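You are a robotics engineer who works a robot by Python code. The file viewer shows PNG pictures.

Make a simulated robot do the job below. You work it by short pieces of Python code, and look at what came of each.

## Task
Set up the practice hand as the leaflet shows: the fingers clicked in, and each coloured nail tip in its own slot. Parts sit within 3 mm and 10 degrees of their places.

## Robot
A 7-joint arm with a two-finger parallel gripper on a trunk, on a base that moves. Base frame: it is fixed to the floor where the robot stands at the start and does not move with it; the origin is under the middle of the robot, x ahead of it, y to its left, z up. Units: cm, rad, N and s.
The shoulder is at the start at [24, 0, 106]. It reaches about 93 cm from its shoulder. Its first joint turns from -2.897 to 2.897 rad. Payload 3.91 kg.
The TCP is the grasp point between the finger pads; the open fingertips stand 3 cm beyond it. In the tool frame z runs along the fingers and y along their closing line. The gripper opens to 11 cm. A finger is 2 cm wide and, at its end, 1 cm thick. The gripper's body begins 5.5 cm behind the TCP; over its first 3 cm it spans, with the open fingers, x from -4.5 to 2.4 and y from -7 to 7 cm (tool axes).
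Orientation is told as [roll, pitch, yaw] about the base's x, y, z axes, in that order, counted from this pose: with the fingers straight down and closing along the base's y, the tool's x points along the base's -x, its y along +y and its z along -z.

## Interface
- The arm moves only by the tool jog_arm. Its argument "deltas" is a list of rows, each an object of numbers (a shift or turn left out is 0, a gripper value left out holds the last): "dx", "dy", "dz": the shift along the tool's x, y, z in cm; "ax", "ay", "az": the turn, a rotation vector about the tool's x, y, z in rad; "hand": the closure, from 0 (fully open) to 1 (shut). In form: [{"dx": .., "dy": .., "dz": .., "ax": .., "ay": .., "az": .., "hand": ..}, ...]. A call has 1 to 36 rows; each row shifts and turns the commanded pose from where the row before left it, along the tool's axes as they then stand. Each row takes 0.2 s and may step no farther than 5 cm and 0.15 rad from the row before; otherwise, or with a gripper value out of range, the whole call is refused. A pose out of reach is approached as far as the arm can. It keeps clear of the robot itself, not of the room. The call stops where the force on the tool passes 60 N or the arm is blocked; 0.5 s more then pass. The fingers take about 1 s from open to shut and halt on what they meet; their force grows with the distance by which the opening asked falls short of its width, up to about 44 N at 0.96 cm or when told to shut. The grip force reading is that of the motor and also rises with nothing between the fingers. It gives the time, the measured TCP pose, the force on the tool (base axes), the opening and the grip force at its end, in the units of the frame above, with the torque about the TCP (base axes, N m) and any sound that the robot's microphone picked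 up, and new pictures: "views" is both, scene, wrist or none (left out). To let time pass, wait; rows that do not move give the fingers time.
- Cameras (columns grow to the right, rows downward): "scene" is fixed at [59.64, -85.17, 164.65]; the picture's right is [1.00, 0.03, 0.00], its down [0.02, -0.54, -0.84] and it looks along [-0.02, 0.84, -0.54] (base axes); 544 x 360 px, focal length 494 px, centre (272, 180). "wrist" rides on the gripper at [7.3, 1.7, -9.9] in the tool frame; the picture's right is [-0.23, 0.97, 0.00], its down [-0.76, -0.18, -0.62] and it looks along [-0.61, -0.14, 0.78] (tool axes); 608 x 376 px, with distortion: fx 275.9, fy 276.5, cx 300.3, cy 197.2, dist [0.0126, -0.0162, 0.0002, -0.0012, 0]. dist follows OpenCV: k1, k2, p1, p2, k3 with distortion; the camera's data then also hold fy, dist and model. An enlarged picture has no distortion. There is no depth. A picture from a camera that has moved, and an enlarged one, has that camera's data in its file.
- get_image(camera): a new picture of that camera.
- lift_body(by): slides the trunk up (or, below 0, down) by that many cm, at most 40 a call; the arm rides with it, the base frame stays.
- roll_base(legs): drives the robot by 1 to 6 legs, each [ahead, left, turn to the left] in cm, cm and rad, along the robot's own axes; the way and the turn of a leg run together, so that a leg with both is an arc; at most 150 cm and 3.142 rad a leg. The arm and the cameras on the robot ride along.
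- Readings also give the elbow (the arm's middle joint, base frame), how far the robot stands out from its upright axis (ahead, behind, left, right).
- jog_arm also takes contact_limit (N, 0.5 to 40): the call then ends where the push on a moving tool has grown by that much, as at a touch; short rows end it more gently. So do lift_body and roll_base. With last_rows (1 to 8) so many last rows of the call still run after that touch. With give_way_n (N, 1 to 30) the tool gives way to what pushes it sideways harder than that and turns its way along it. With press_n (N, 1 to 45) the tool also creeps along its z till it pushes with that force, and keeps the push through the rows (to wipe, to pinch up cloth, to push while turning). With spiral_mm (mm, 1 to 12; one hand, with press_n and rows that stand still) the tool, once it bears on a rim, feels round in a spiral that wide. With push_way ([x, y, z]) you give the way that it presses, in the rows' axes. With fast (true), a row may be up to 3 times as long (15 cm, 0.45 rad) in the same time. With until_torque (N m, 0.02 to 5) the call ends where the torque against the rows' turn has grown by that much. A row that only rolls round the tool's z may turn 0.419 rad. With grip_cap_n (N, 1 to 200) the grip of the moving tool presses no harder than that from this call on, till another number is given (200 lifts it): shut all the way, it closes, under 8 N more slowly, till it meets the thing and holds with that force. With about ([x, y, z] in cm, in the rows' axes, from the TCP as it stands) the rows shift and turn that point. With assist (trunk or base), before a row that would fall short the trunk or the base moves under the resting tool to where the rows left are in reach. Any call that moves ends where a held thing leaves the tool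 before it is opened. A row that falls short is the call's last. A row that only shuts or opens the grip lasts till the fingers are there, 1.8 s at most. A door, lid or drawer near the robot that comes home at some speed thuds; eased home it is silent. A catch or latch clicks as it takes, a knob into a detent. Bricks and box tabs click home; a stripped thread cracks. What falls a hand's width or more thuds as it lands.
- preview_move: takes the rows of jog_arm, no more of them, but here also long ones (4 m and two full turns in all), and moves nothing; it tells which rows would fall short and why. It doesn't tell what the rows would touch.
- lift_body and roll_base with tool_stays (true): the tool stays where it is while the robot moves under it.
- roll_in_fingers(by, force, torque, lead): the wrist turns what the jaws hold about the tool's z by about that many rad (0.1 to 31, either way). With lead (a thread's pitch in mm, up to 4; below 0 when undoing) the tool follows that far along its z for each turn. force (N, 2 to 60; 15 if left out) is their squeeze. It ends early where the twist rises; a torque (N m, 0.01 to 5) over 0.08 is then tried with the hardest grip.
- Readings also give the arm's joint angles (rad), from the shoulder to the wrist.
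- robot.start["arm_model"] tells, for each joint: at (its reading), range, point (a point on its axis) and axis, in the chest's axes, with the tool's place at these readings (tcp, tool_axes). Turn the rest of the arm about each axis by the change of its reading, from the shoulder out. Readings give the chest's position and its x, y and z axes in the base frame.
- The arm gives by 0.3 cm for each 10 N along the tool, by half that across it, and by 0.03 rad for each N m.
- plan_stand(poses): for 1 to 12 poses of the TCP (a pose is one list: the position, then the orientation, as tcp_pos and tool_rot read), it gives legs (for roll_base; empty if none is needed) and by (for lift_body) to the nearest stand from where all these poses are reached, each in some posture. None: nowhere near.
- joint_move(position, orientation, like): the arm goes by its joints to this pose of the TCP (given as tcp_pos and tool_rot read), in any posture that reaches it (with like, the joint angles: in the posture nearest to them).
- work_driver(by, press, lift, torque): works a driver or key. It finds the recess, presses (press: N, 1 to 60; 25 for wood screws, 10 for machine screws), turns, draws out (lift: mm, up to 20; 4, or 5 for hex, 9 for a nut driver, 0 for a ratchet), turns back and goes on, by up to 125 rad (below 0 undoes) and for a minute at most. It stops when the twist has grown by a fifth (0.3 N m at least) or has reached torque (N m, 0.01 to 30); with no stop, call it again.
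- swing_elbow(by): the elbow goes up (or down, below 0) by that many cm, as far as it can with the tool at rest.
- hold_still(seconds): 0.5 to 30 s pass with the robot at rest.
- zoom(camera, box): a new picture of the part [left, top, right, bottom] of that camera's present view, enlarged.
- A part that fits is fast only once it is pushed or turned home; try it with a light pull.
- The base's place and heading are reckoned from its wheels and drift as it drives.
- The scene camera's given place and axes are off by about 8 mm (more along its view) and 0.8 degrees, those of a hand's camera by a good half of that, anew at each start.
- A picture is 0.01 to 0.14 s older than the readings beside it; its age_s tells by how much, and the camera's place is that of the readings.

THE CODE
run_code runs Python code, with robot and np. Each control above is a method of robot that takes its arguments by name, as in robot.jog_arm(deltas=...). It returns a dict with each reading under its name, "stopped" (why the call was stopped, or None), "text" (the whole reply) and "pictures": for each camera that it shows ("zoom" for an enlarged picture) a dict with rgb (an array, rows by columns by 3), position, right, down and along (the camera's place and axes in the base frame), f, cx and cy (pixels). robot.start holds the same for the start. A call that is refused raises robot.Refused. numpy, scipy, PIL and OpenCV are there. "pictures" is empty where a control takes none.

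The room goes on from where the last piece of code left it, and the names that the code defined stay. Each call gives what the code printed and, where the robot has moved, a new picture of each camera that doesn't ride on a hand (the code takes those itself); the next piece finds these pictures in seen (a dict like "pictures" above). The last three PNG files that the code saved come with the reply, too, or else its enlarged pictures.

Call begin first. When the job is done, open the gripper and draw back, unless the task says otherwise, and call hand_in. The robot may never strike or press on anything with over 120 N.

Request:
begin()

```text
The code runs in /workdir/runs/start0.
t: 0.0
tcp_pos: [55.44, -2.44, 121.2]
tool_rot: [0.001, -0.001, -0.001]
wrist_force: [-0.1, 0.8, -0.4]
torque: [-0.04, 0.04, -0.02]
opening: 11.01
finger_force: 0.1
joint angles: [-1.065, 2.035, 0.834, 1.897, 0.822, 2.011, 1.953]
elbow: [41.65, 26.0, 124.36]
trunk travel left (down, up): [-57.5, 10.7]
robot x, y, heading: [-0.14, 0.31, 0.001]
stands out: [60.2, 34.0, 34.0, 34.0]
chest position: [13.97, 0.02, 105.94]
chest axes: [[1.0, 0.0, 0.0], [0.0, 1.0, 0.0], [0.0, 0.0, 1.0]]
at 0 s; pictures: scene
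```

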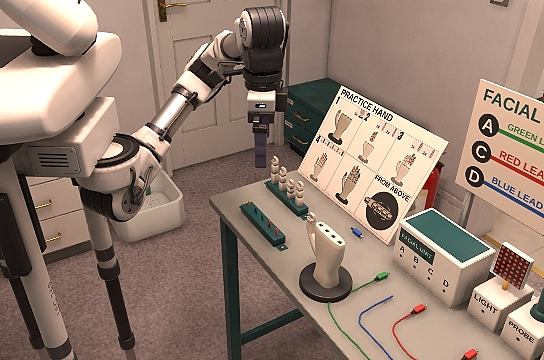

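```python
print(robot.start.keys())
print(robot.start['arm_model'])
from PIL import Image
def sv(p,name):
    Image.fromarray(np.asarray(p['rgb']).astype(np.uint8)).save(name)
r=robot.zoom(camera='scene',box=[290,80,455,250]); sv(r['pictures']['zoom'],'a.png'); print(r['pictures']['zoom']['rgb'].shape)
r=robot.zoom(camera='scene',box=[230,145,370,310]); sv(r['pictures']['zoom'],'b.png')
r=robot.get_image(camera='wrist'); sv(r['pictures']['wrist'],'c.png')
print({k:v for k,v in r['pictures']['wrist'].items() if k!='rgb'})
```

```text
dict_keys(['stopped', 'text', 't', 'tcp_pos', 'tool_rot', 'wrist_force', 'torque', 'opening', 'finger_force', 'joint angles', 'elbow', 'trunk travel left (down, up)', 'robot x, y, heading', 'stands out', 'chest position', 'chest axes', 'pictures', 'arm_model'])
{'at': [-1.06535, 2.0347, 0.83374, 1.8977, 0.82135, 2.00992, 1.95215], 'range': [[-2.86234, 2.86234], [-1.15192, 2.16421], [-2.56563, 2.56563], [0.03491, 2.56563], [-2.86234, 2.86234], [-2.00713, 2.00713], [-3.00197, 3.00197]], 'point': [[10.0, 0.0, 10.0], [10.0, 0.0, 0.0], [14.68, 8.45, 4.83], [27.36, 25.98, 18.23], [33.26, 18.21, 25.31], [41.49, -2.36, 35.72], [41.5, -2.36, 28.72]], 'axis': [[0.0, 0.0, -1.0], [0.8749, -0.4843, 0.0], [0.4331, 0.7825, 0.4474], [0.7485, -0.0357, -0.6622], [0.3365, -0.84, 0.4256], [0.9282, 0.372, 0.0003], [0.0005, -0.0003, -1.0]], 'slides': [False, False, False, False, False, False, False], 'tcp': [41.5, -2.36, 15.22], 'tool_axes': [[-1.0, 0.0003, -0.0005], [0.0003, 1.0, -0.0003], [0.0005, -0.0003, -1.0]]}
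(360, 544, 3)
{'position': array([ 48.13,  -0.52, 131.14]), 'right': array([ 0.229 ,  0.9735, -0.0019]), 'down': array([ 0.7611, -0.1778,  0.6236]), 'along': array([ 0.6067, -0.1443, -0.7817]), 'f': 275.9, 'cx': 300.3, 'cy': 197.2, 'fy': 276.5, 'dist': array([ 0.0126, -0.0162,  0.0002, -0.0012,  0.    ]), 'model': 'radial', 'age_s': 0.027}
at 0 s; pictures: a.png, b.png, c.png
```

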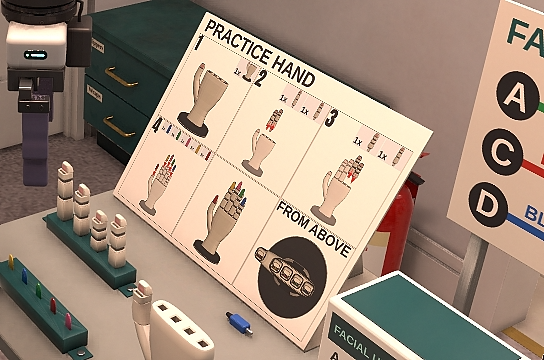

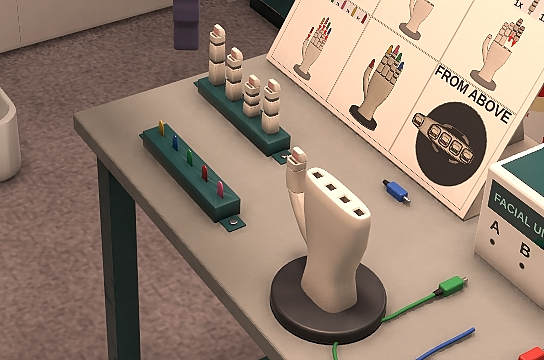

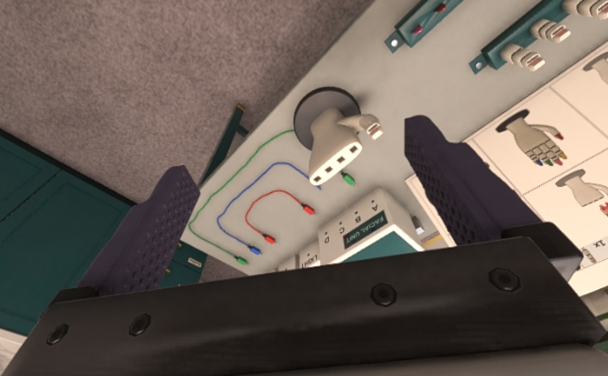

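```python
def zm(cam,box,name,scale=2):
    r=robot.zoom(camera=cam,box=box); p=r['pictures']['zoom']
    im=Image.fromarray(np.asarray(p['rgb']).astype(np.uint8))
    if scale!=1: im=im.resize((int(im.width*scale),int(im.height*scale)),Image.LANCZOS)
    im.save(name); return p
p=zm('scene',[320,85,410,165],'a.png')
p=zm('scene',[295,130,375,210],'b.png')
p=zm('scene',[350,130,440,240],'c.png')
print({k:v for k,v in p.items() if k!='rgb'})
```

```text
{'position': array([ 59.64, -85.17, 164.65]), 'right': array([0.9996, 0.0284, 0.    ]), 'down': array([ 0.0155, -0.544 , -0.8389]), 'along': array([-0.0238,  0.8386, -0.5442]), 'f': 1618.5, 'cx': -130.5, 'cy': 163.6, 'age_s': 0.083}
at 0 s; pictures: a.png, b.png, c.png
```

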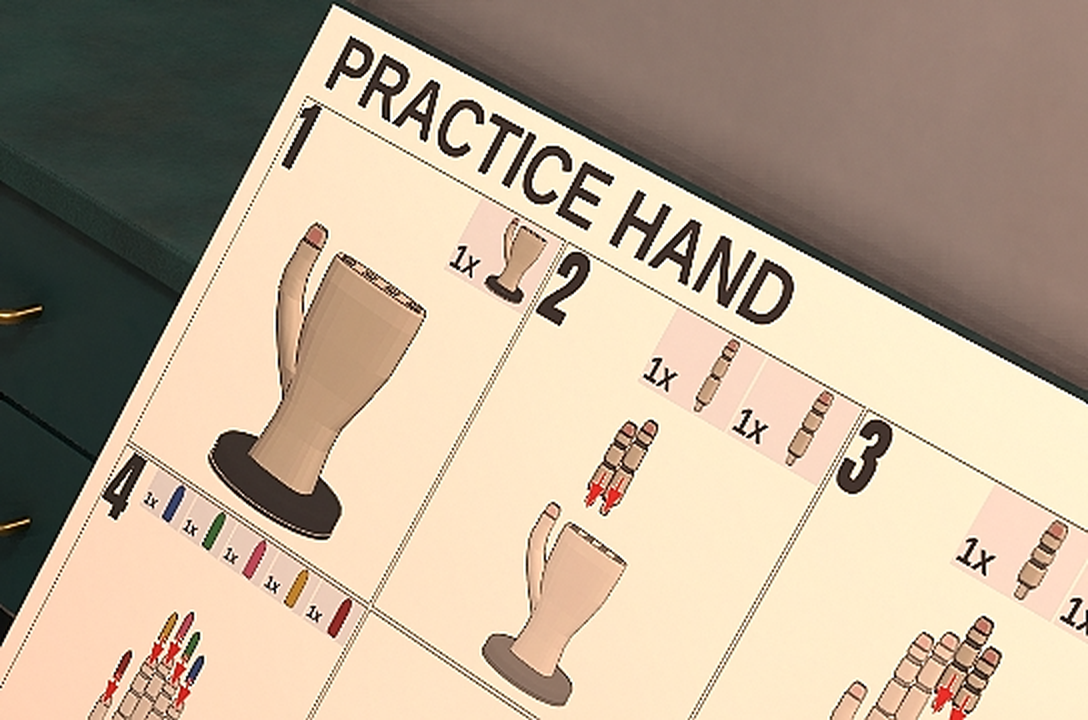

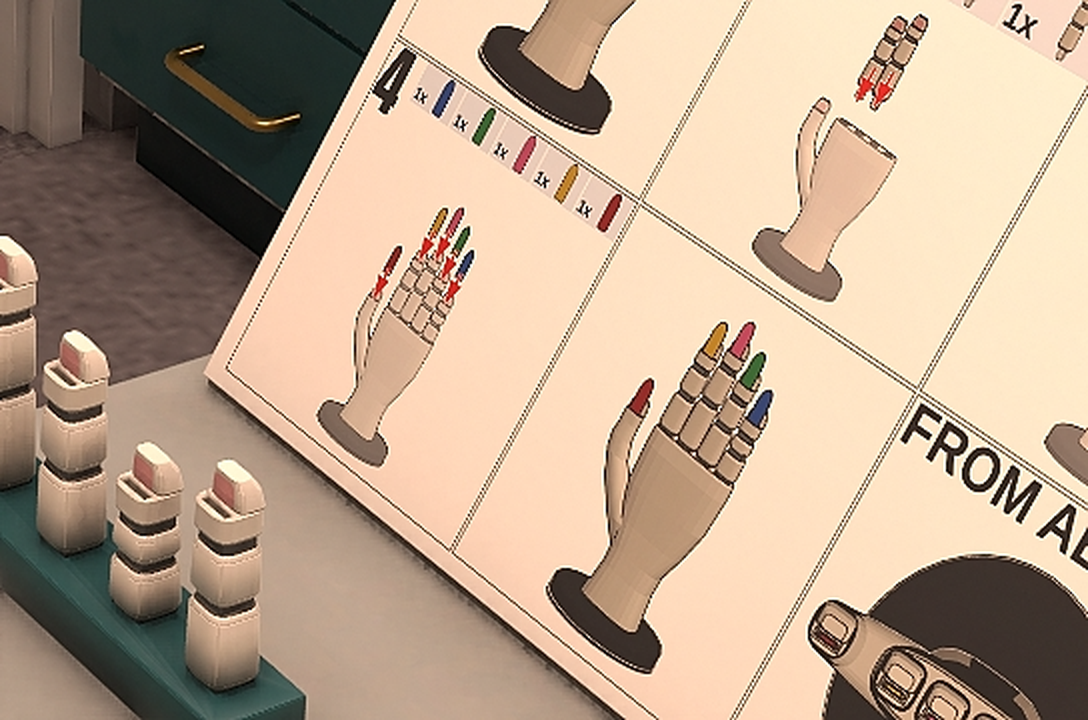

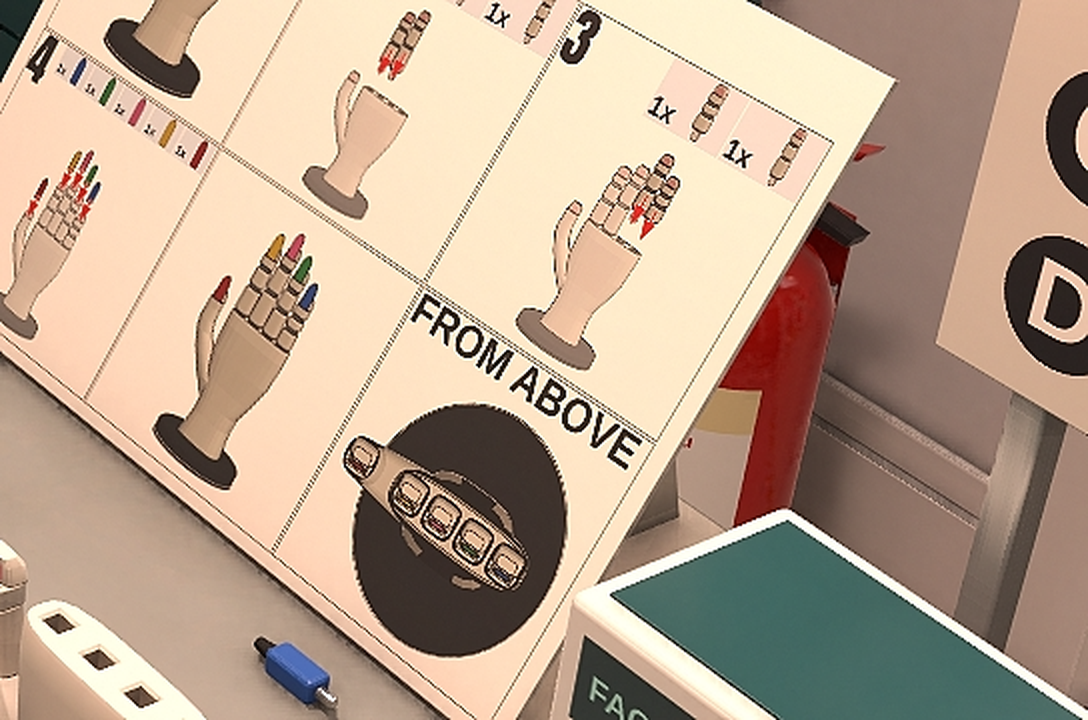

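```python
import cv2
from scipy.spatial.transform import Rotation as Rot
def ray(p,u,v):
    if 'dist' in p and p.get('dist') is not None and np.any(p['dist']):
        K=np.array([[p['f'],0,p['cx']],[0,p.get('fy',p['f']),p['cy']],[0,0,1]])
        x,y=cv2.undistortPoints(np.array([[[u,v]]],float),K,np.array(p['dist']))[0,0]
    else:
        x=(u-p['cx'])/p['f']; y=(v-p['cy'])/p.get('fy',p['f'])
    d=np.array(p['along'])+x*np.array(p['right'])+y*np.array(p['down'])
    return np.array(p['position'],float),d/np.linalg.norm(d)
def tri(obs):
    A=np.zeros((3,3));b=np.zeros(3);rs=[]
    for p,u,v in obs:
        o,d=ray(p,u,v);M=np.eye(3)-np.outer(d,d);A+=M;b+=M@o;rs.append((o,M))
    X=np.linalg.solve(A,b)
    return X,[round(float(np.linalg.norm(M@(X-o))),3) for o,M in rs]
def onz(p,u,v,z):
    o,d=ray(p,u,v);return o+d*(z-o[2])/d[2]
def proj(p,X):
    X=np.array(X,float)-p['position'];z=X@p['along'];x=X@p['right']/z;y=X@p['down']/z
    if 'dist' in p and p.get('dist') is not None:
        k1,k2,p1,p2,k3=p['dist'];r2=x*x+y*y;s=1+k1*r2+k2*r2*r2
        x,y=x*s+2*p1*x*y+p2*(r2+2*x*x),y*s+p1*(r2+2*y*y)+2*p2*x*y
    return np.array([p['cx']+p['f']*x,p['cy']+p.get('fy',p['f'])*y])
S0=robot.start['pictures']['scene']; W0=robot.get_image(camera='wrist')['pictures']['wrist']
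np.set_printoptions(precision=3,suppress=True,linewidth=150)
print('hole1',tri([(S0,322,225),(W0,353,149)]))
print('hole4',tri([(S0,339,240),(W0,317,178)]))
print('rack1 tab',tri([(S0,281,247),(W0,394,43)]))
print('finger near top',tri([(S0,299,182),(W0,535,62)]))
p=zm('scene',[255,150,325,220],'a.png')
p=zm('scene',[232,195,302,255],'b.png')
p=zm('scene',[322,160,372,205],'c.png')
```

```text
hole1 (array([68.387,  2.309, 96.159]), [0.071, 0.071])
hole4 (array([71.633, -3.579, 96.835]), [0.086, 0.086])
rack1 tab (array([59.411, 12.016, 81.231]), [0.232, 0.232])
finger near top (array([63.92 , 28.257, 90.628]), [0.137, 0.137])
at 0 s; pictures: a.png, b.png, c.png
```

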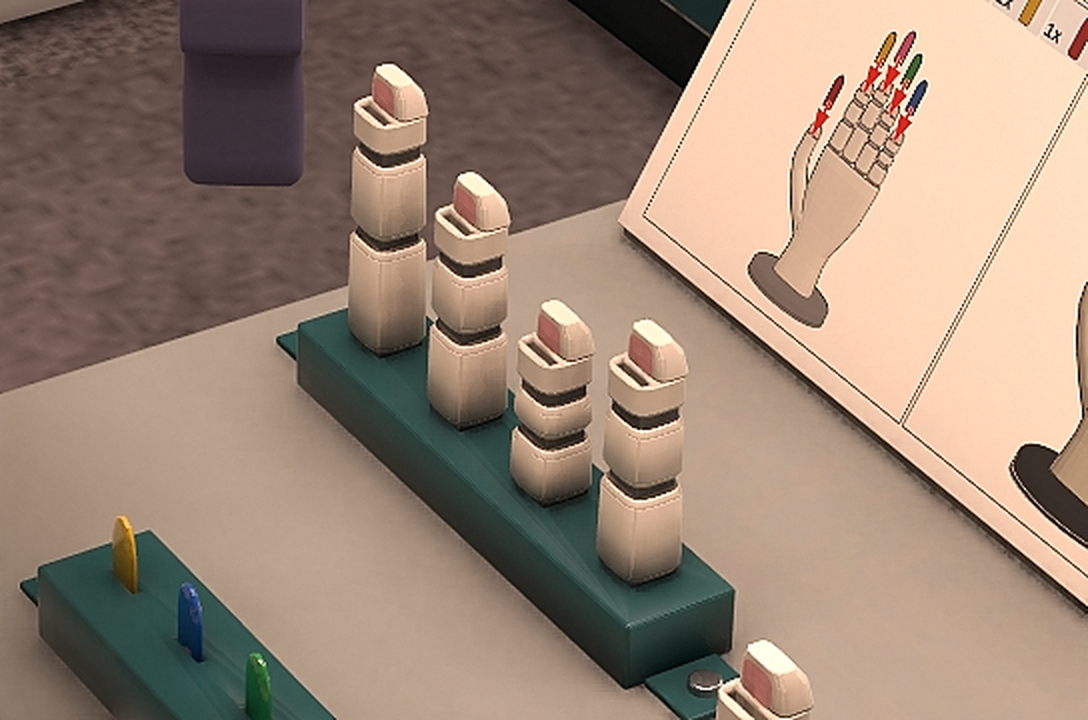

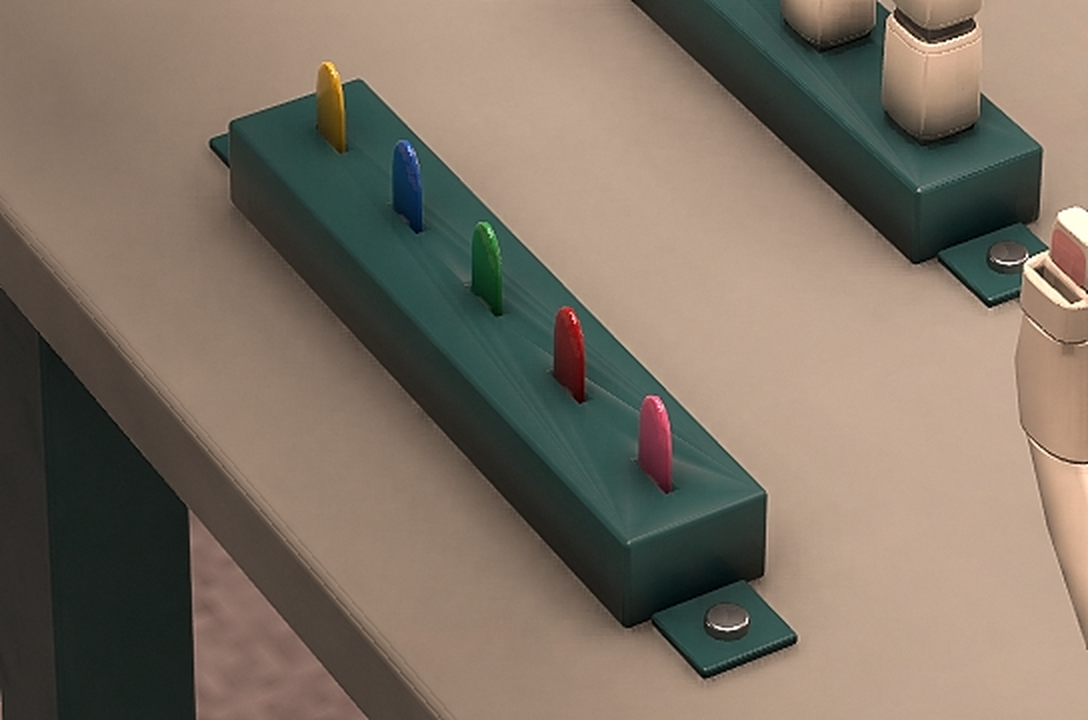

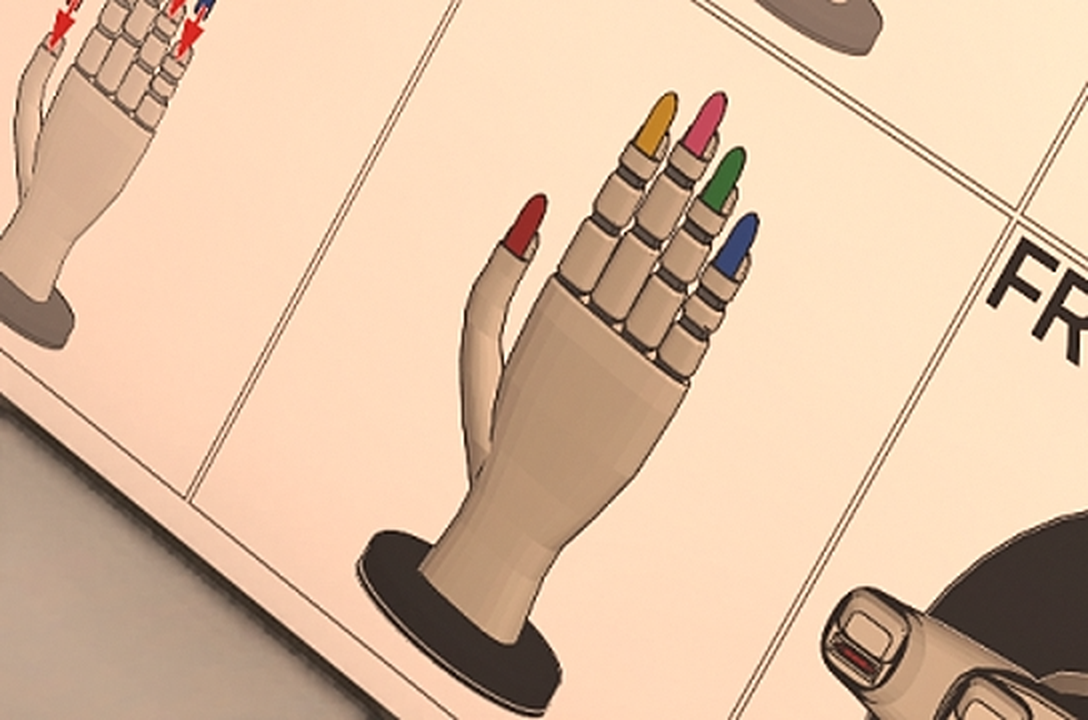

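```python
R0=np.diag([-1.,1,-1])
def Rof(rpy): return Rot.from_euler('xyz',rpy).as_matrix()@R0
def rpyof(R): return Rot.from_matrix(R@R0).as_euler('xyz')
last={}
def upd(r):
    global last
    last=r; return r
def state():
    return upd(robot.jog_arm(deltas=[{}]))
def rows_to(p0,Ra,p1,Rb,step=3.0,astep=0.12,hand=None):
    p0=np.array(p0,float);p1=np.array(p1,float)
    rv=Rot.from_matrix(Ra.T@Rb).as_rotvec()
    n=int(max(1,np.ceil(np.linalg.norm(p1-p0)/step),np.ceil(np.linalg.norm(rv)/astep)))
    rows=[];R=Ra.copy();dR=Rot.from_rotvec(rv/n).as_matrix()
    for i in range(n):
        d=R.T@((p1-p0)/n)
        row=dict(dx=float(d[0]),dy=float(d[1]),dz=float(d[2]),ax=float(rv[0]/n),ay=float(rv[1]/n),az=float(rv[2]/n))
        if hand is not None: row['hand']=float(hand)
        rows.append(row);R=R@dR
    return rows
def brief(r):
    print('t',r['t'],'pos',np.array(r['tcp_pos']),'rot',np.array(r['tool_rot']),'F',np.array(r['wrist_force']),'T',np.array(r['torque']),'open',r['opening'],'ff',r['finger_force'],'stop',r['stopped'])
r=state(); print(r['text']); print(r.keys())
# leaflet corners (frame) in the scene picture
p=zm('scene',[290,80,455,250],'a.png')
PL=p
```

```text
t: 0.6
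tcp_pos: [55.44, -2.45, 121.2]
tool_rot: [0.001, -0.001, -0.001]
wrist_force: [0.1, 0.7, 0.0]
mean force: [0.18, 0.11, 0.0]
torque: [-0.05, 0.01, -0.02]
opening: 11.01
finger_force: 0.0
joint angles: [-1.065, 2.035, 0.834, 1.897, 0.822, 2.011, 1.953]
elbow: [41.65, 26.0, 124.36]
joints allow a turn about the tool's z of: [1.047, -0.349]
trunk travel left (down, up): [-57.5, 10.7]
robot x, y, heading: [-0.14, 0.31, 0.001]
stands out: [60.2, 34.0, 34.0, 34.0]
chest position: [13.97, 0.02, 105.94]
chest axes: [[1.0, 0.0, 0.0], [0.0, 1.0, 0.0], [0.0, 0.0, 1.0]]
dict_keys(['stopped', 'text', 't', 'tcp_pos', 'tool_rot', 'wrist_force', 'mean force', 'torque', 'opening', 'finger_force', 'joint angles', 'elbow', "joints allow a turn about the tool's z of", 'trunk travel left (down, up)', 'robot x, y, heading', 'stands out', 'chest position', 'chest axes', 'pictures'])
at 1 s; pictures: scene, a.png
```

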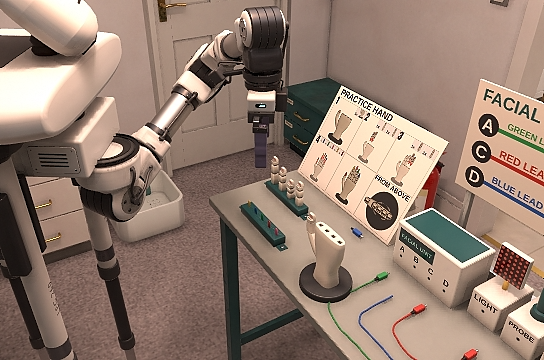

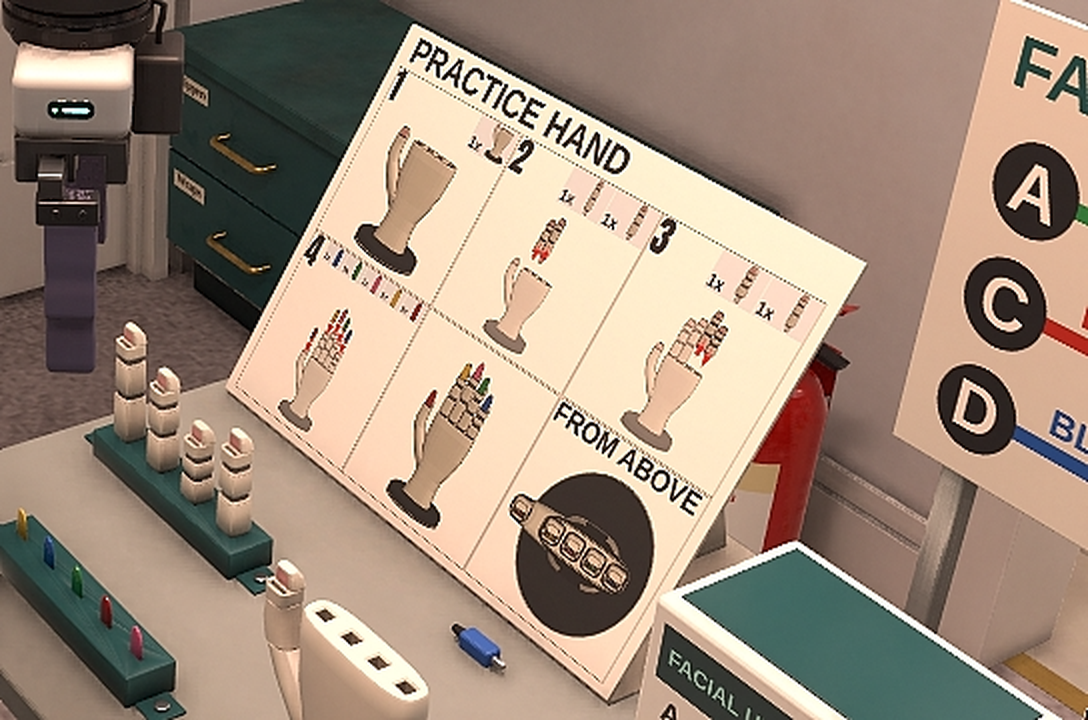

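```python
cs=np.array([[413,25],[866,263],[606,703],[226,386]])/2.
rays=[ray(PL,*c) for c in cs]
Ztab=81.0
BR=onz(PL,*cs[2],Ztab+0.5);BL=onz(PL,*cs[3],Ztab+0.5)
print(BR,BL,np.linalg.norm(BR-BL))
e=(BR-BL)/np.linalg.norm(BR-BL)
def perp(c,P):
    o,d=ray(PL,*c);t=((P-o)@e)/(d@e);return o+t*d
TL=perp(cs[0],BL);TR=perp(cs[1],BR);print(TL,TR,np.linalg.norm(TL-BL),np.linalg.norm(TR-BR))
def rect(box,u0,u1,v0,v1,name,W=1000):
    p=robot.zoom(camera='scene',box=box)['pictures']['zoom']
    P=lambda u,v:(TL*(1-u)+TR*u)*(1-v)+(BL*(1-u)+BR*u)*v
    H=int(W*(v1-v0)*np.linalg.norm(TL-BL)/((u1-u0)*np.linalg.norm(BR-BL)))
    src=np.float32([proj(p,P(u,v)) for u,v in [(u0,v0),(u1,v0),(u1,v1),(u0,v1)]])
    M=cv2.getPerspectiveTransform(src,np.float32([[0,0],[W,0],[W,H],[0,H]]))
    im=cv2.warpPerspective(np.asarray(p['rgb']).astype(np.uint8),M,(W,H),flags=cv2.INTER_CUBIC)
    Image.fromarray(im).save(name)
rect([290,80,455,250],0,1,0,1,'a.png',1200)
rect([325,160,375,205],0.36,0.64,0.56,0.98,'b.png',800)
rect([345,115,440,180],0.36,0.99,0.1,0.3,'c.png',1400)
```

```text
[86.376 12.75  81.5  ] [63.925 48.373 81.5  ] 42.106905345196466
[ 76.675  56.408 107.104] [ 99.118  20.781 107.551] 29.71035579572261 30.09162451552211
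at 1 s; pictures: a.png, b.png, c.png
```

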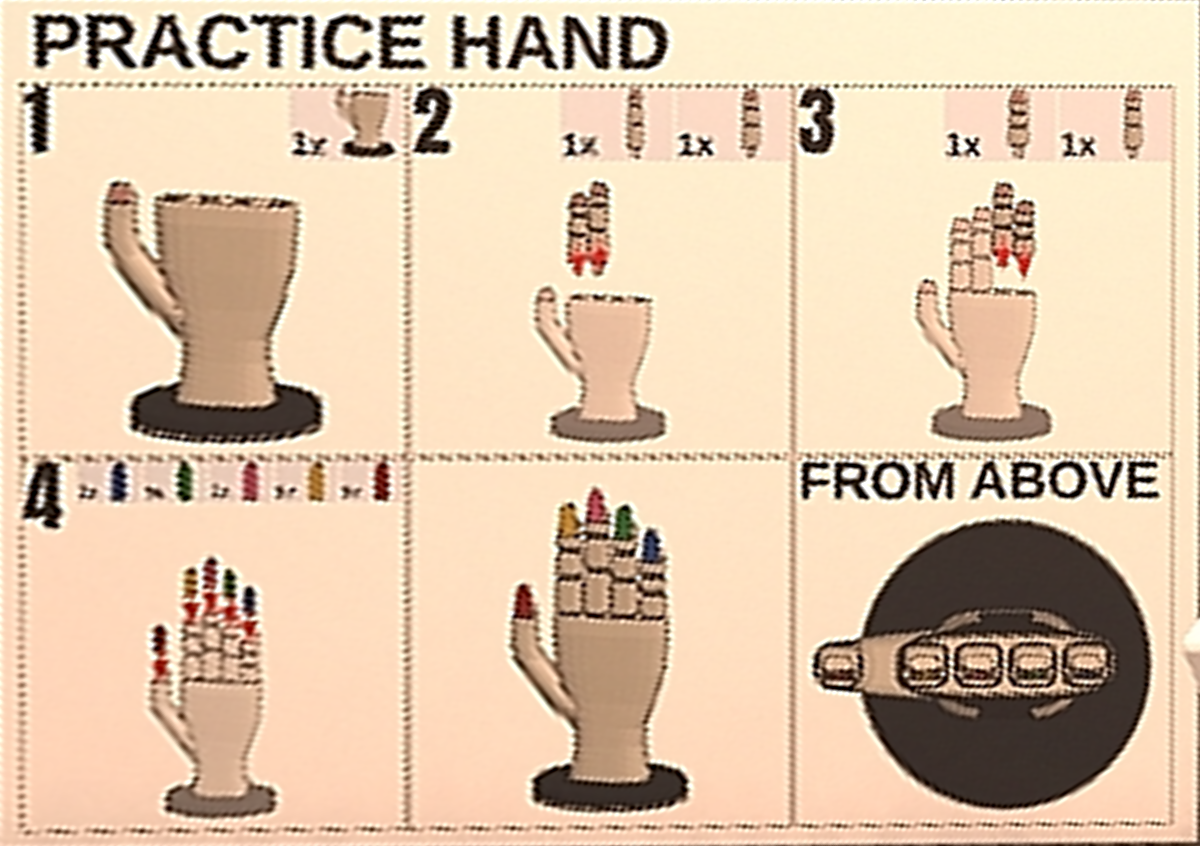

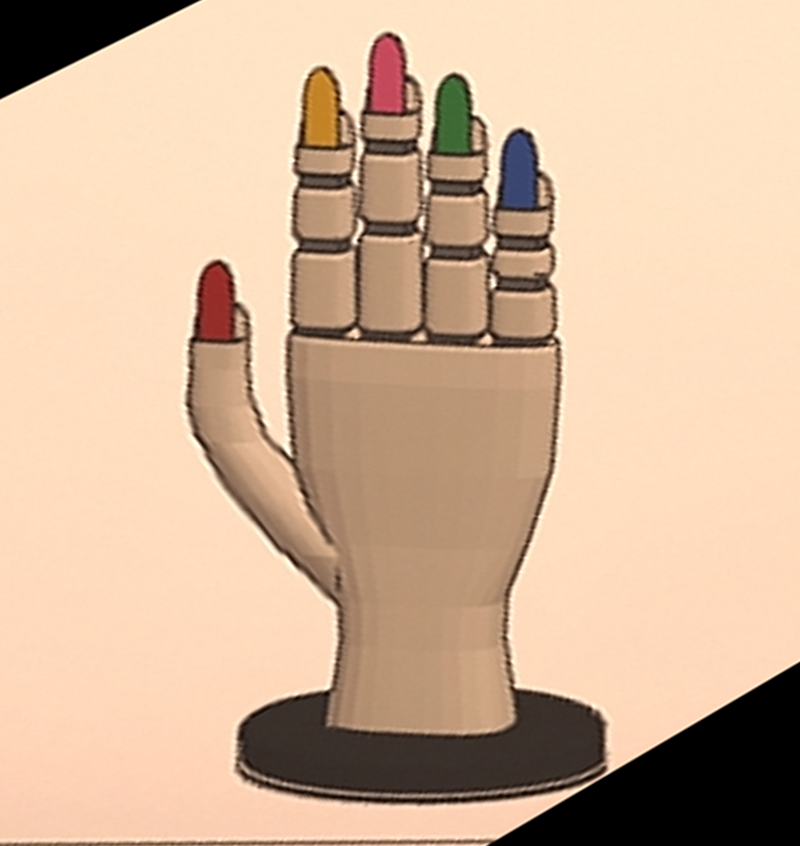

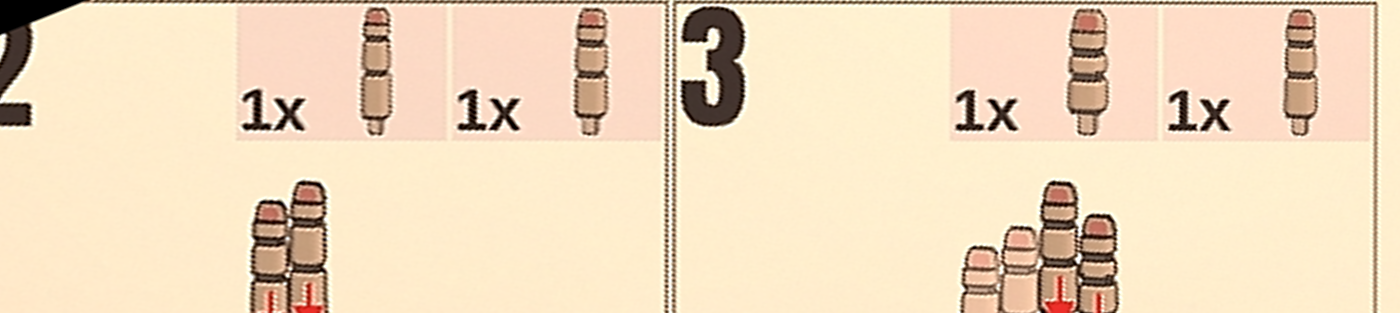

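```python
cur=np.array(last['tcp_pos']);Rc=Rof(last['tool_rot'])
def prev(p,rpy):
    rows=rows_to(np.array(last['tcp_pos']),Rof(last['tool_rot']),p,Rof(rpy),step=5,astep=0.15)
    r=robot.preview_move(deltas=rows);print(p,rpy,r['text'])
for yaw in (-1.01,2.13):
    for P in ([70,0,112],[62,34,100],[52,20,95]):
        prev(P,[0,0,yaw])
    print(robot.plan_stand(poses=[[70,0,112,0,0,yaw],[70,0,100,0,0,yaw],[62,34,92,0,0,yaw],[52,20,88,0,0,yaw],[52,20,110,0,0,yaw]])['text'])
```

```text
[70, 0, 112] [0, 0, -1.01] would fall short: row 7 (row 7: joint 6, 7 at its end (1 is at the shoulder); short by 2.4 cm and 0.14 rad; another posture of the arm reaches the last pose; with assist the robot looks for a place from which the rows are in reach)
[62, 34, 100] [0, 0, -1.01] would fall short: row 5, 6, 7, 8, 9 (row 5: joint 6, 7 at its end (1 is at the shoulder); short by 0.8 cm and 0.017 rad; another posture of the arm reaches the last pose; with assist the robot looks for a place from which the rows are in reach)
[52, 20, 95] [0, 0, -1.01] would fall short: row 6, 7 (row 6: joint 6, 7 at its end (1 is at the shoulder); short by 4.7 cm and 0.14 rad; another posture of the arm reaches the last pose; with assist the robot looks for a place from which the rows are in reach)
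legs: []
by: 0.0
[70, 0, 112] [0, 0, 2.13] every row is in reach
[62, 34, 100] [0, 0, 2.13] every row is in reach
[52, 20, 95] [0, 0, 2.13] every row is in reach
legs: []
by: 0.0
at 1 s; pictures: scene
```

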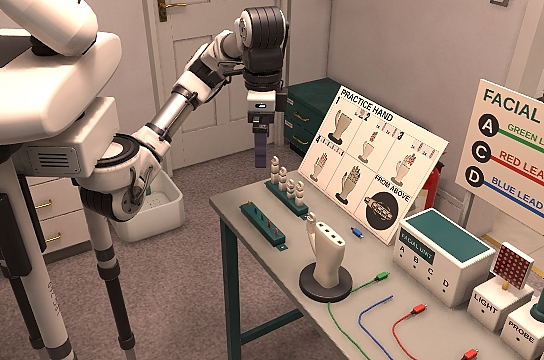

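```python
cmd={'p':np.array(last['tcp_pos'],float),'R':Rof(last['tool_rot'])}
def go(p,rpy=None,R=None,step=3.0,astep=0.12,hand=None,settle=2,quiet=False,**kw):
    # from measured pose
    p0=np.array(last['tcp_pos'],float);Ra=Rof(last['tool_rot'])
    Rb=R if R is not None else (Rof(rpy) if rpy is not None else Ra)
    rows=rows_to(p0,Ra,p,Rb,step,astep,hand)+[{} for _ in range(settle)]
    r=None
    while rows:
        r=upd(robot.jog_arm(deltas=rows[:36],**kw));rows=rows[36:]
        if r['stopped']: break
    if not quiet: brief(r)
    return r
def wpic(name=None,scale=2):
    p=robot.get_image(camera='wrist')['pictures']['wrist']
    p=dict(p);p['tcp']=np.array(last['tcp_pos']);p['R']=Rof(last['tool_rot'])
    if name:
        im=Image.fromarray(np.asarray(p['rgb']).astype(np.uint8));im.resize((im.width*scale,im.height*scale),Image.LANCZOS).save(name)
    return p
YAW=2.13
r=go([66,2,114],[0,0,YAW]);print(r['text'])
W1=wpic('a.png')
```

```text
t 4.7 pos [ 66.05   2.08 114.11] rot [0.003 0.004 2.133] F [-0.4  0.  -0.8] T [-0.05  0.04  0.  ] open 11.01 ff 0.0 stop None
t: 4.7
tcp_pos: [66.05, 2.08, 114.11]
tool_rot: [0.003, 0.004, 2.133]
wrist_force: [-0.4, 0.0, -0.8]
mean force: [-0.01, -0.27, -0.33]
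torque: [-0.05, 0.04, 0.0]
opening: 11.01
finger_force: 0.0
joint angles: [-1.087, 2.046, 1.164, 1.777, 1.002, 1.822, 0.145]
elbow: [41.36, 26.3, 123.38]
joints allow a turn about the tool's z of: [2.967, -3.142]
trunk travel left (down, up): [-57.5, 10.7]
robot x, y, heading: [-0.14, 0.31, 0.001]
stands out: [72.6, 34.0, 34.0, 34.0]
chest position: [13.98, 0.03, 105.9]
chest axes: [[1.0, 0.0, -0.0002], [0.0, 1.0, -0.0001], [0.0002, 0.0001, 1.0]]
at 5 s; pictures: scene, a.png
```

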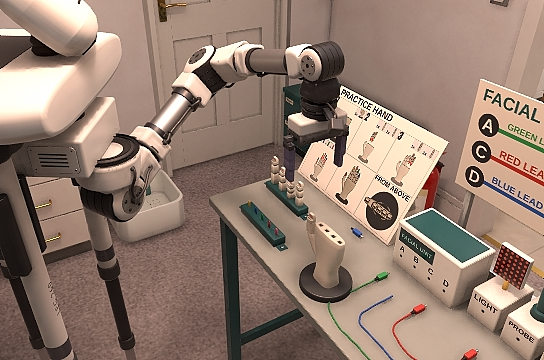

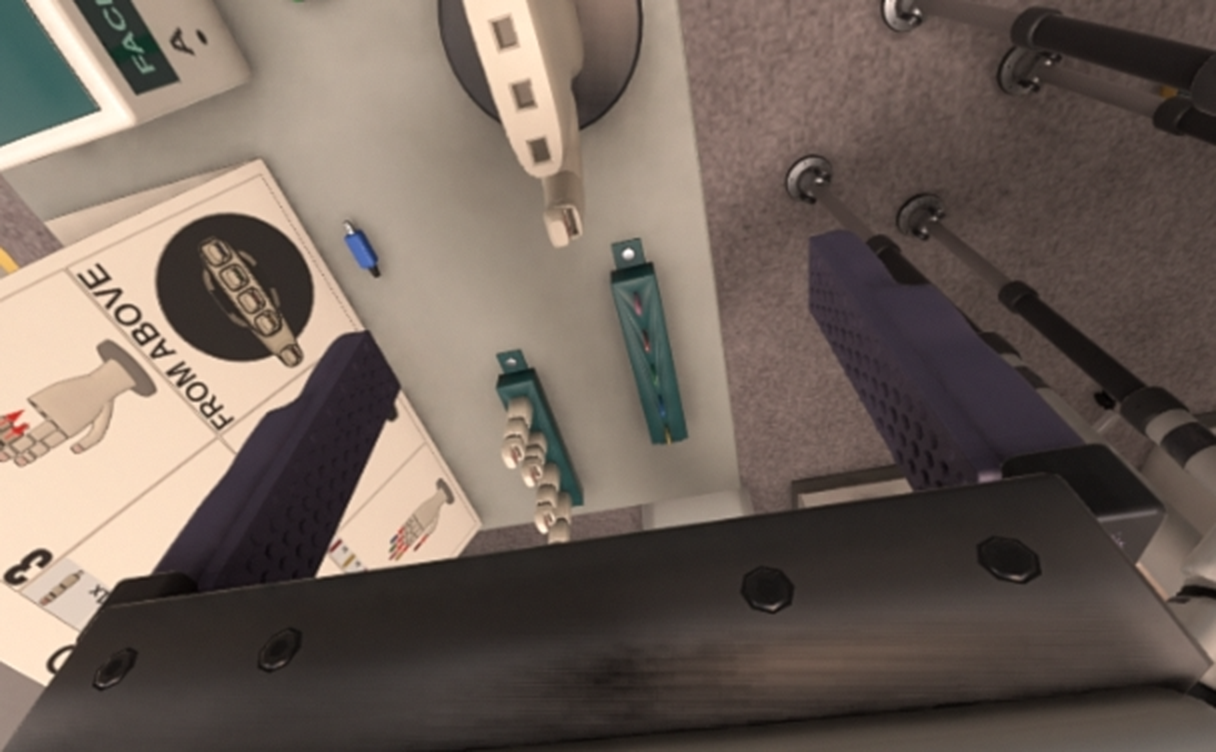

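```python
def wzoom(X,half=50,name=None,scale=2):
    p=robot.get_image(camera='wrist')['pictures']['wrist']
    u,v=proj(p,X)
    hw=half*608/376
    u=min(max(u,hw),608-hw);v=min(max(v,half),376-half)
    z=dict(robot.zoom(camera='wrist',box=[int(round(u-hw)),int(round(v-half)),int(round(u+hw)),int(round(v+half))])['pictures']['zoom'])
    z['tcp']=np.array(last['tcp_pos']);z['R']=Rof(last['tool_rot']);z['full']=p
    if name:
        im=Image.fromarray(np.asarray(z['rgb']).astype(np.uint8));im.resize((im.width*scale,im.height*scale),Image.LANCZOS).save(name)
    return z
r=go([69.5,0.5,104],[0,0,YAW])
W2=wpic('a.png')
Z1=wzoom([69.3,0.6,96.5],80,'b.png')
print({k:v for k,v in Z1.items() if k not in('rgb','full')})
```

```text
t 6.0 pos [ 69.39   0.55 103.64] rot [0.003 0.002 2.13 ] F [-0.2  0.  -0.1] T [0.01 0.02 0.  ] open 11.01 ff 0.1 stop None
{'position': array([ 71.84,  -6.47, 113.69]), 'right': array([-0.945, -0.326,  0.002]), 'down': array([-0.254,  0.742,  0.62 ]), 'along': array([-0.204,  0.586, -0.784]), 'f': 648.7, 'cx': 300.5, 'cy': 360.4, 'age_s': 0.024, 'tcp': array([ 69.39,   0.55, 103.64]), 'R': array([[ 0.531, -0.848, -0.001],
       [-0.848, -0.531, -0.003],
       [ 0.002,  0.003, -1.   ]])}
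at 6 s; pictures: scene, a.png, b.png
```

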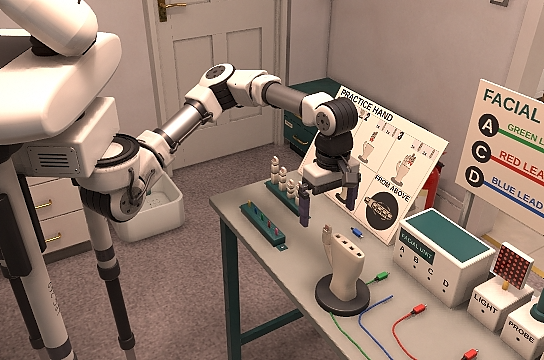

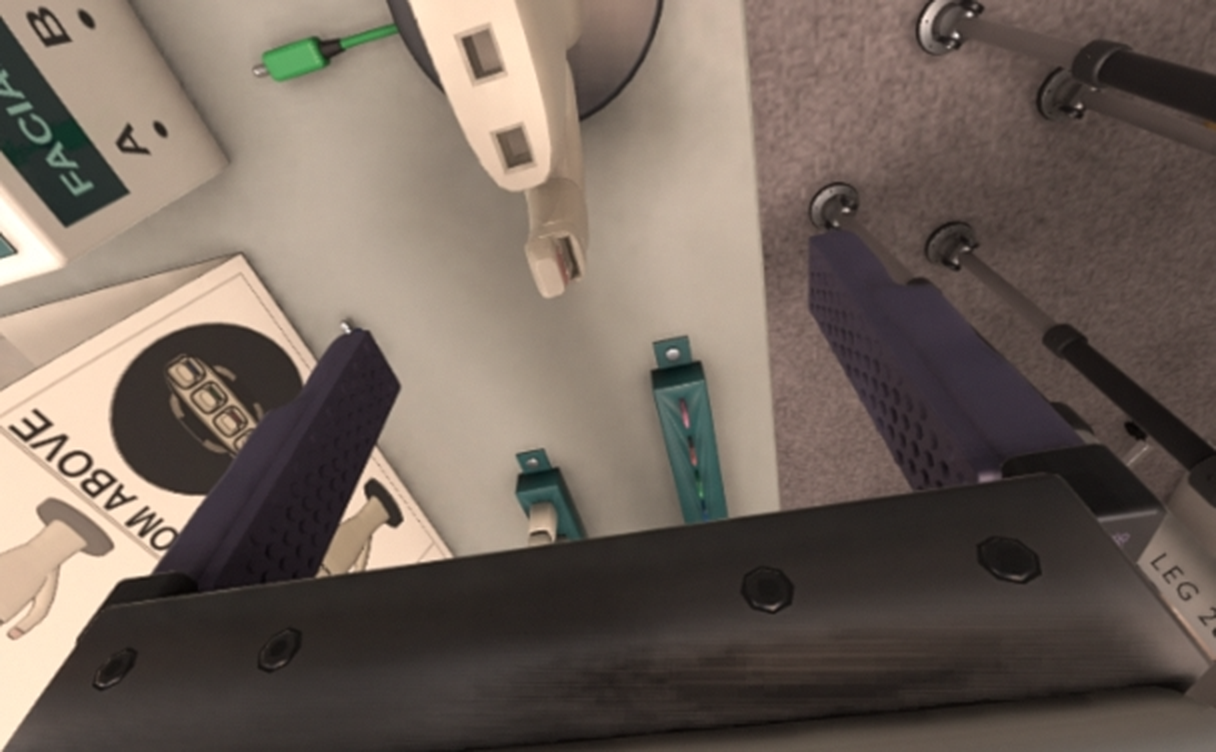

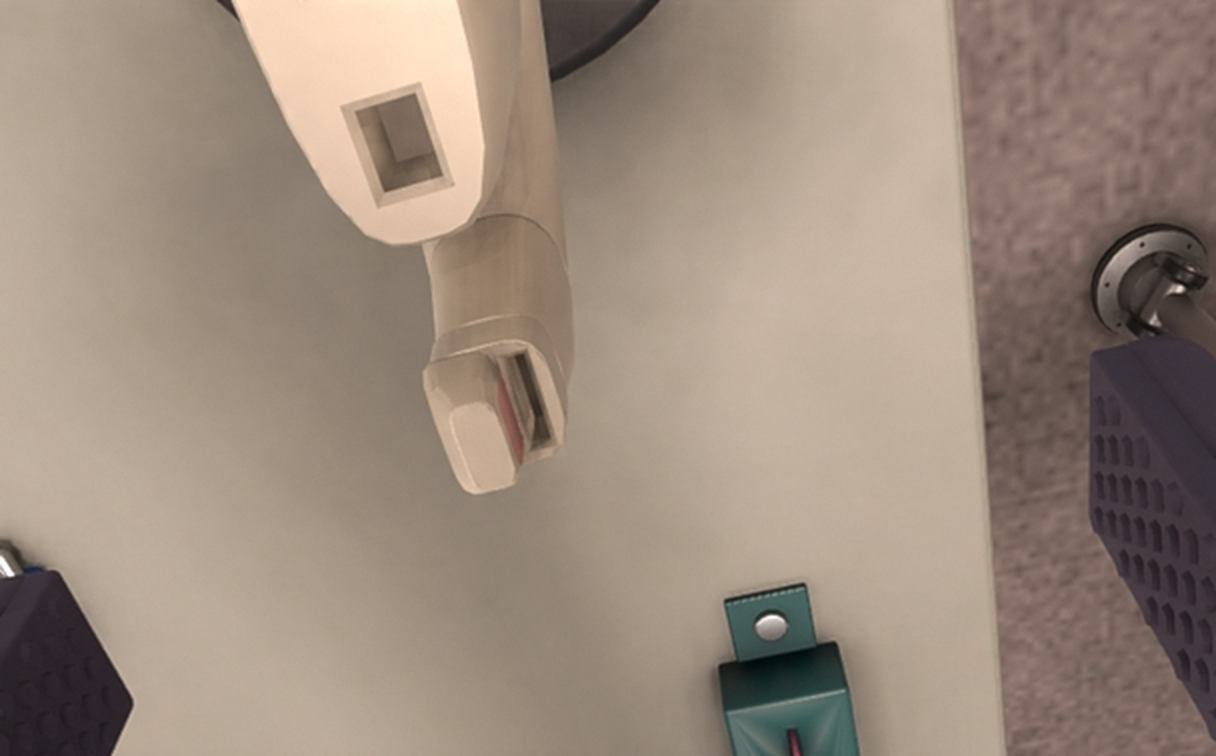

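```python
print(r['text'])
p=zm('scene',[270,160,420,320],'a.png')
r=upd(robot.hold_still(seconds=2));print(r['text'])
p2=zm('scene',[270,160,420,320],'b.png')
print(np.abs(p['rgb'].astype(float)-p2['rgb']).mean())
```

```text
t: 6.0
tcp_pos: [69.39, 0.55, 103.64]
tool_rot: [0.003, 0.002, 2.13]
wrist_force: [-0.2, 0.0, -0.1]
mean force: [0.0, 0.15, -0.7]
torque: [0.01, 0.02, 0.0]
opening: 11.01
finger_force: 0.1
joint angles: [-1.012, 1.932, 1.351, 1.848, 1.159, 1.669, 0.113]
elbow: [44.67, 26.38, 119.61]
joints allow a turn about the tool's z of: [2.967, -3.142]
trunk travel left (down, up): [-57.5, 10.7]
robot x, y, heading: [-0.14, 0.31, 0.001]
stands out: [75.9, 34.0, 34.0, 34.0]
chest position: [13.96, 0.02, 105.91]
chest axes: [[1.0, 0.0, 0.0001], [0.0, 1.0, 0.0], [-0.0001, 0.0, 1.0]]
t: 8.1
tcp_pos: [69.39, 0.45, 103.92]
tool_rot: [-0.002, -0.004, 2.131]
wrist_force: [0.8, -0.4, 0.2]
mean force: [0.01, 0.0, 0.0]
torque: [0.0, 0.03, 0.02]
opening: 11.01
finger_force: 0.2
joint angles: [-1.009, 1.937, 1.353, 1.848, 1.161, 1.672, 0.112]
elbow: [45.04, 26.21, 119.41]
trunk travel left (down, up): [-57.5, 10.7]
robot x, y, heading: [-0.14, 0.31, 0.001]
stands out: [75.9, 34.0, 34.0, 34.0]
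chest position: [13.97, 0.02, 105.9]
chest axes: [[1.0, 0.0, 0.0], [0.0, 1.0, 0.0], [0.0, 0.0, 1.0]]
5.345201865468409
at 8 s; pictures: scene, a.png, b.png
```

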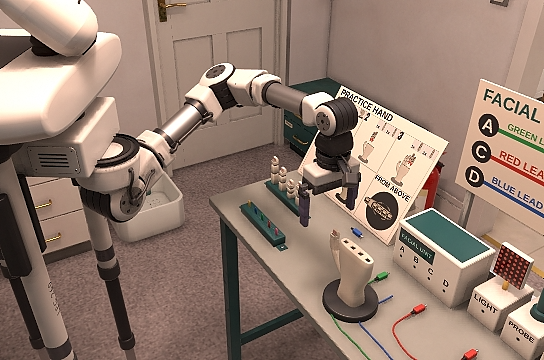

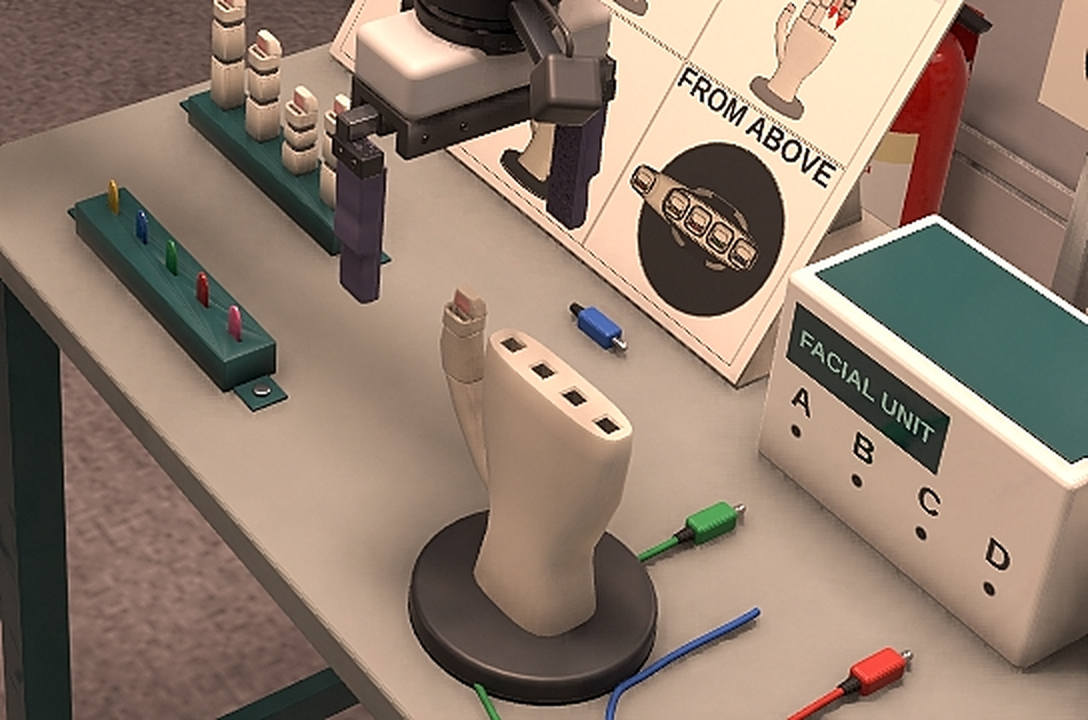

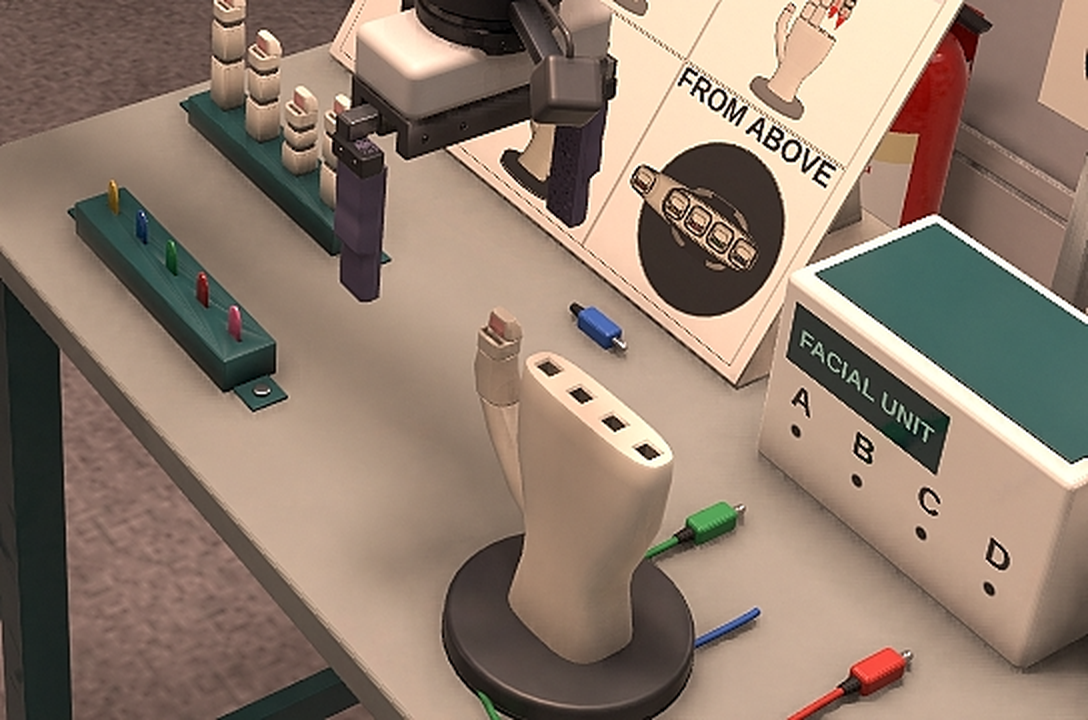

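```python
def sz(box): return robot.zoom(camera='scene',box=box)['pictures']['zoom']
ims=[]
for i in range(4):
    q=sz([290,205,420,330]);ims.append(q)
    r=upd(robot.hold_still(seconds=0.5));print(r['t'],r['tcp_pos'],r['tool_rot'],[l for l in r['text'].split('\n') if 'sound' in l or 'hear' in l])
a=[np.asarray(q['rgb']).astype(np.uint8) for q in ims]
Image.fromarray(np.vstack([np.hstack(a[:2]),np.hstack(a[2:])])).save('a.png')
```

```text
8.6 [69.39, 0.45, 103.92] [-0.002, -0.004, 2.131] []
9.1 [69.39, 0.45, 103.92] [-0.002, -0.004, 2.131] []
9.6 [69.39, 0.45, 103.92] [-0.002, -0.004, 2.131] []
10.1 [69.39, 0.44, 103.92] [-0.002, -0.004, 2.131] []
at 10 s; pictures: scene, a.png
```

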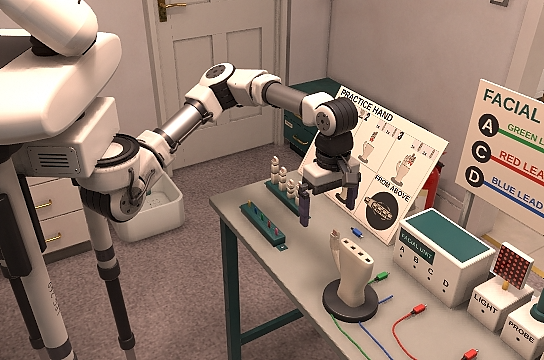

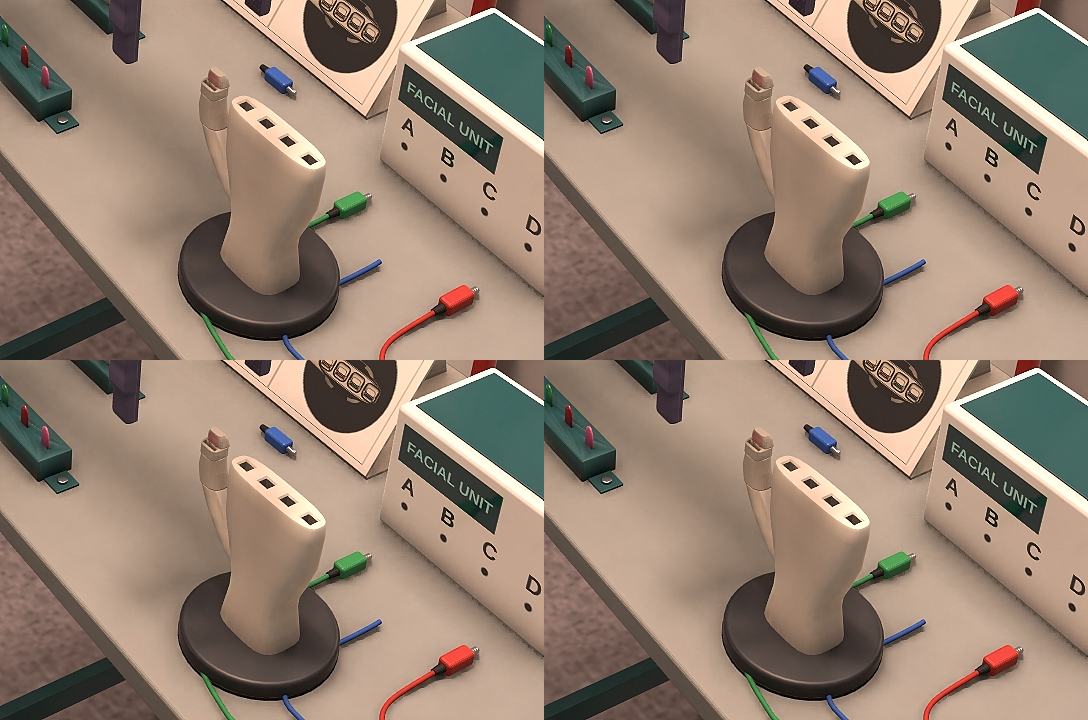

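```python
q=ims[-1]
hs=[onz(q,u,v,96.3) for u,v in [(247,106),(267,123),(289,141),(310,160)]]
print(np.array(hs))
d=hs[0]-hs[3];print(np.arctan2(d[1],d[0]),np.linalg.norm(d)/3)
C=np.mean(hs,0)
r=go([C[0],C[1],104],[0,0,YAW],settle=6)
W2=wpic('a.png')
Z1=wzoom(C,80,'b.png')
```

```text
[[73.154 -3.568 96.3  ]
 [74.424 -5.44  96.3  ]
 [75.785 -7.359 96.3  ]
 [77.02  -9.324 96.3  ]]
2.162249670022871 2.311458557675683
t 12.0 pos [ 75.12  -6.08 104.08] rot [ 0.006 -0.001  2.13 ] F [ 0.  -0.8  0.3] T [-0.04  0.   -0.03] open 11.01 ff 0.0 stop None
at 12 s; pictures: scene, a.png, b.png
```

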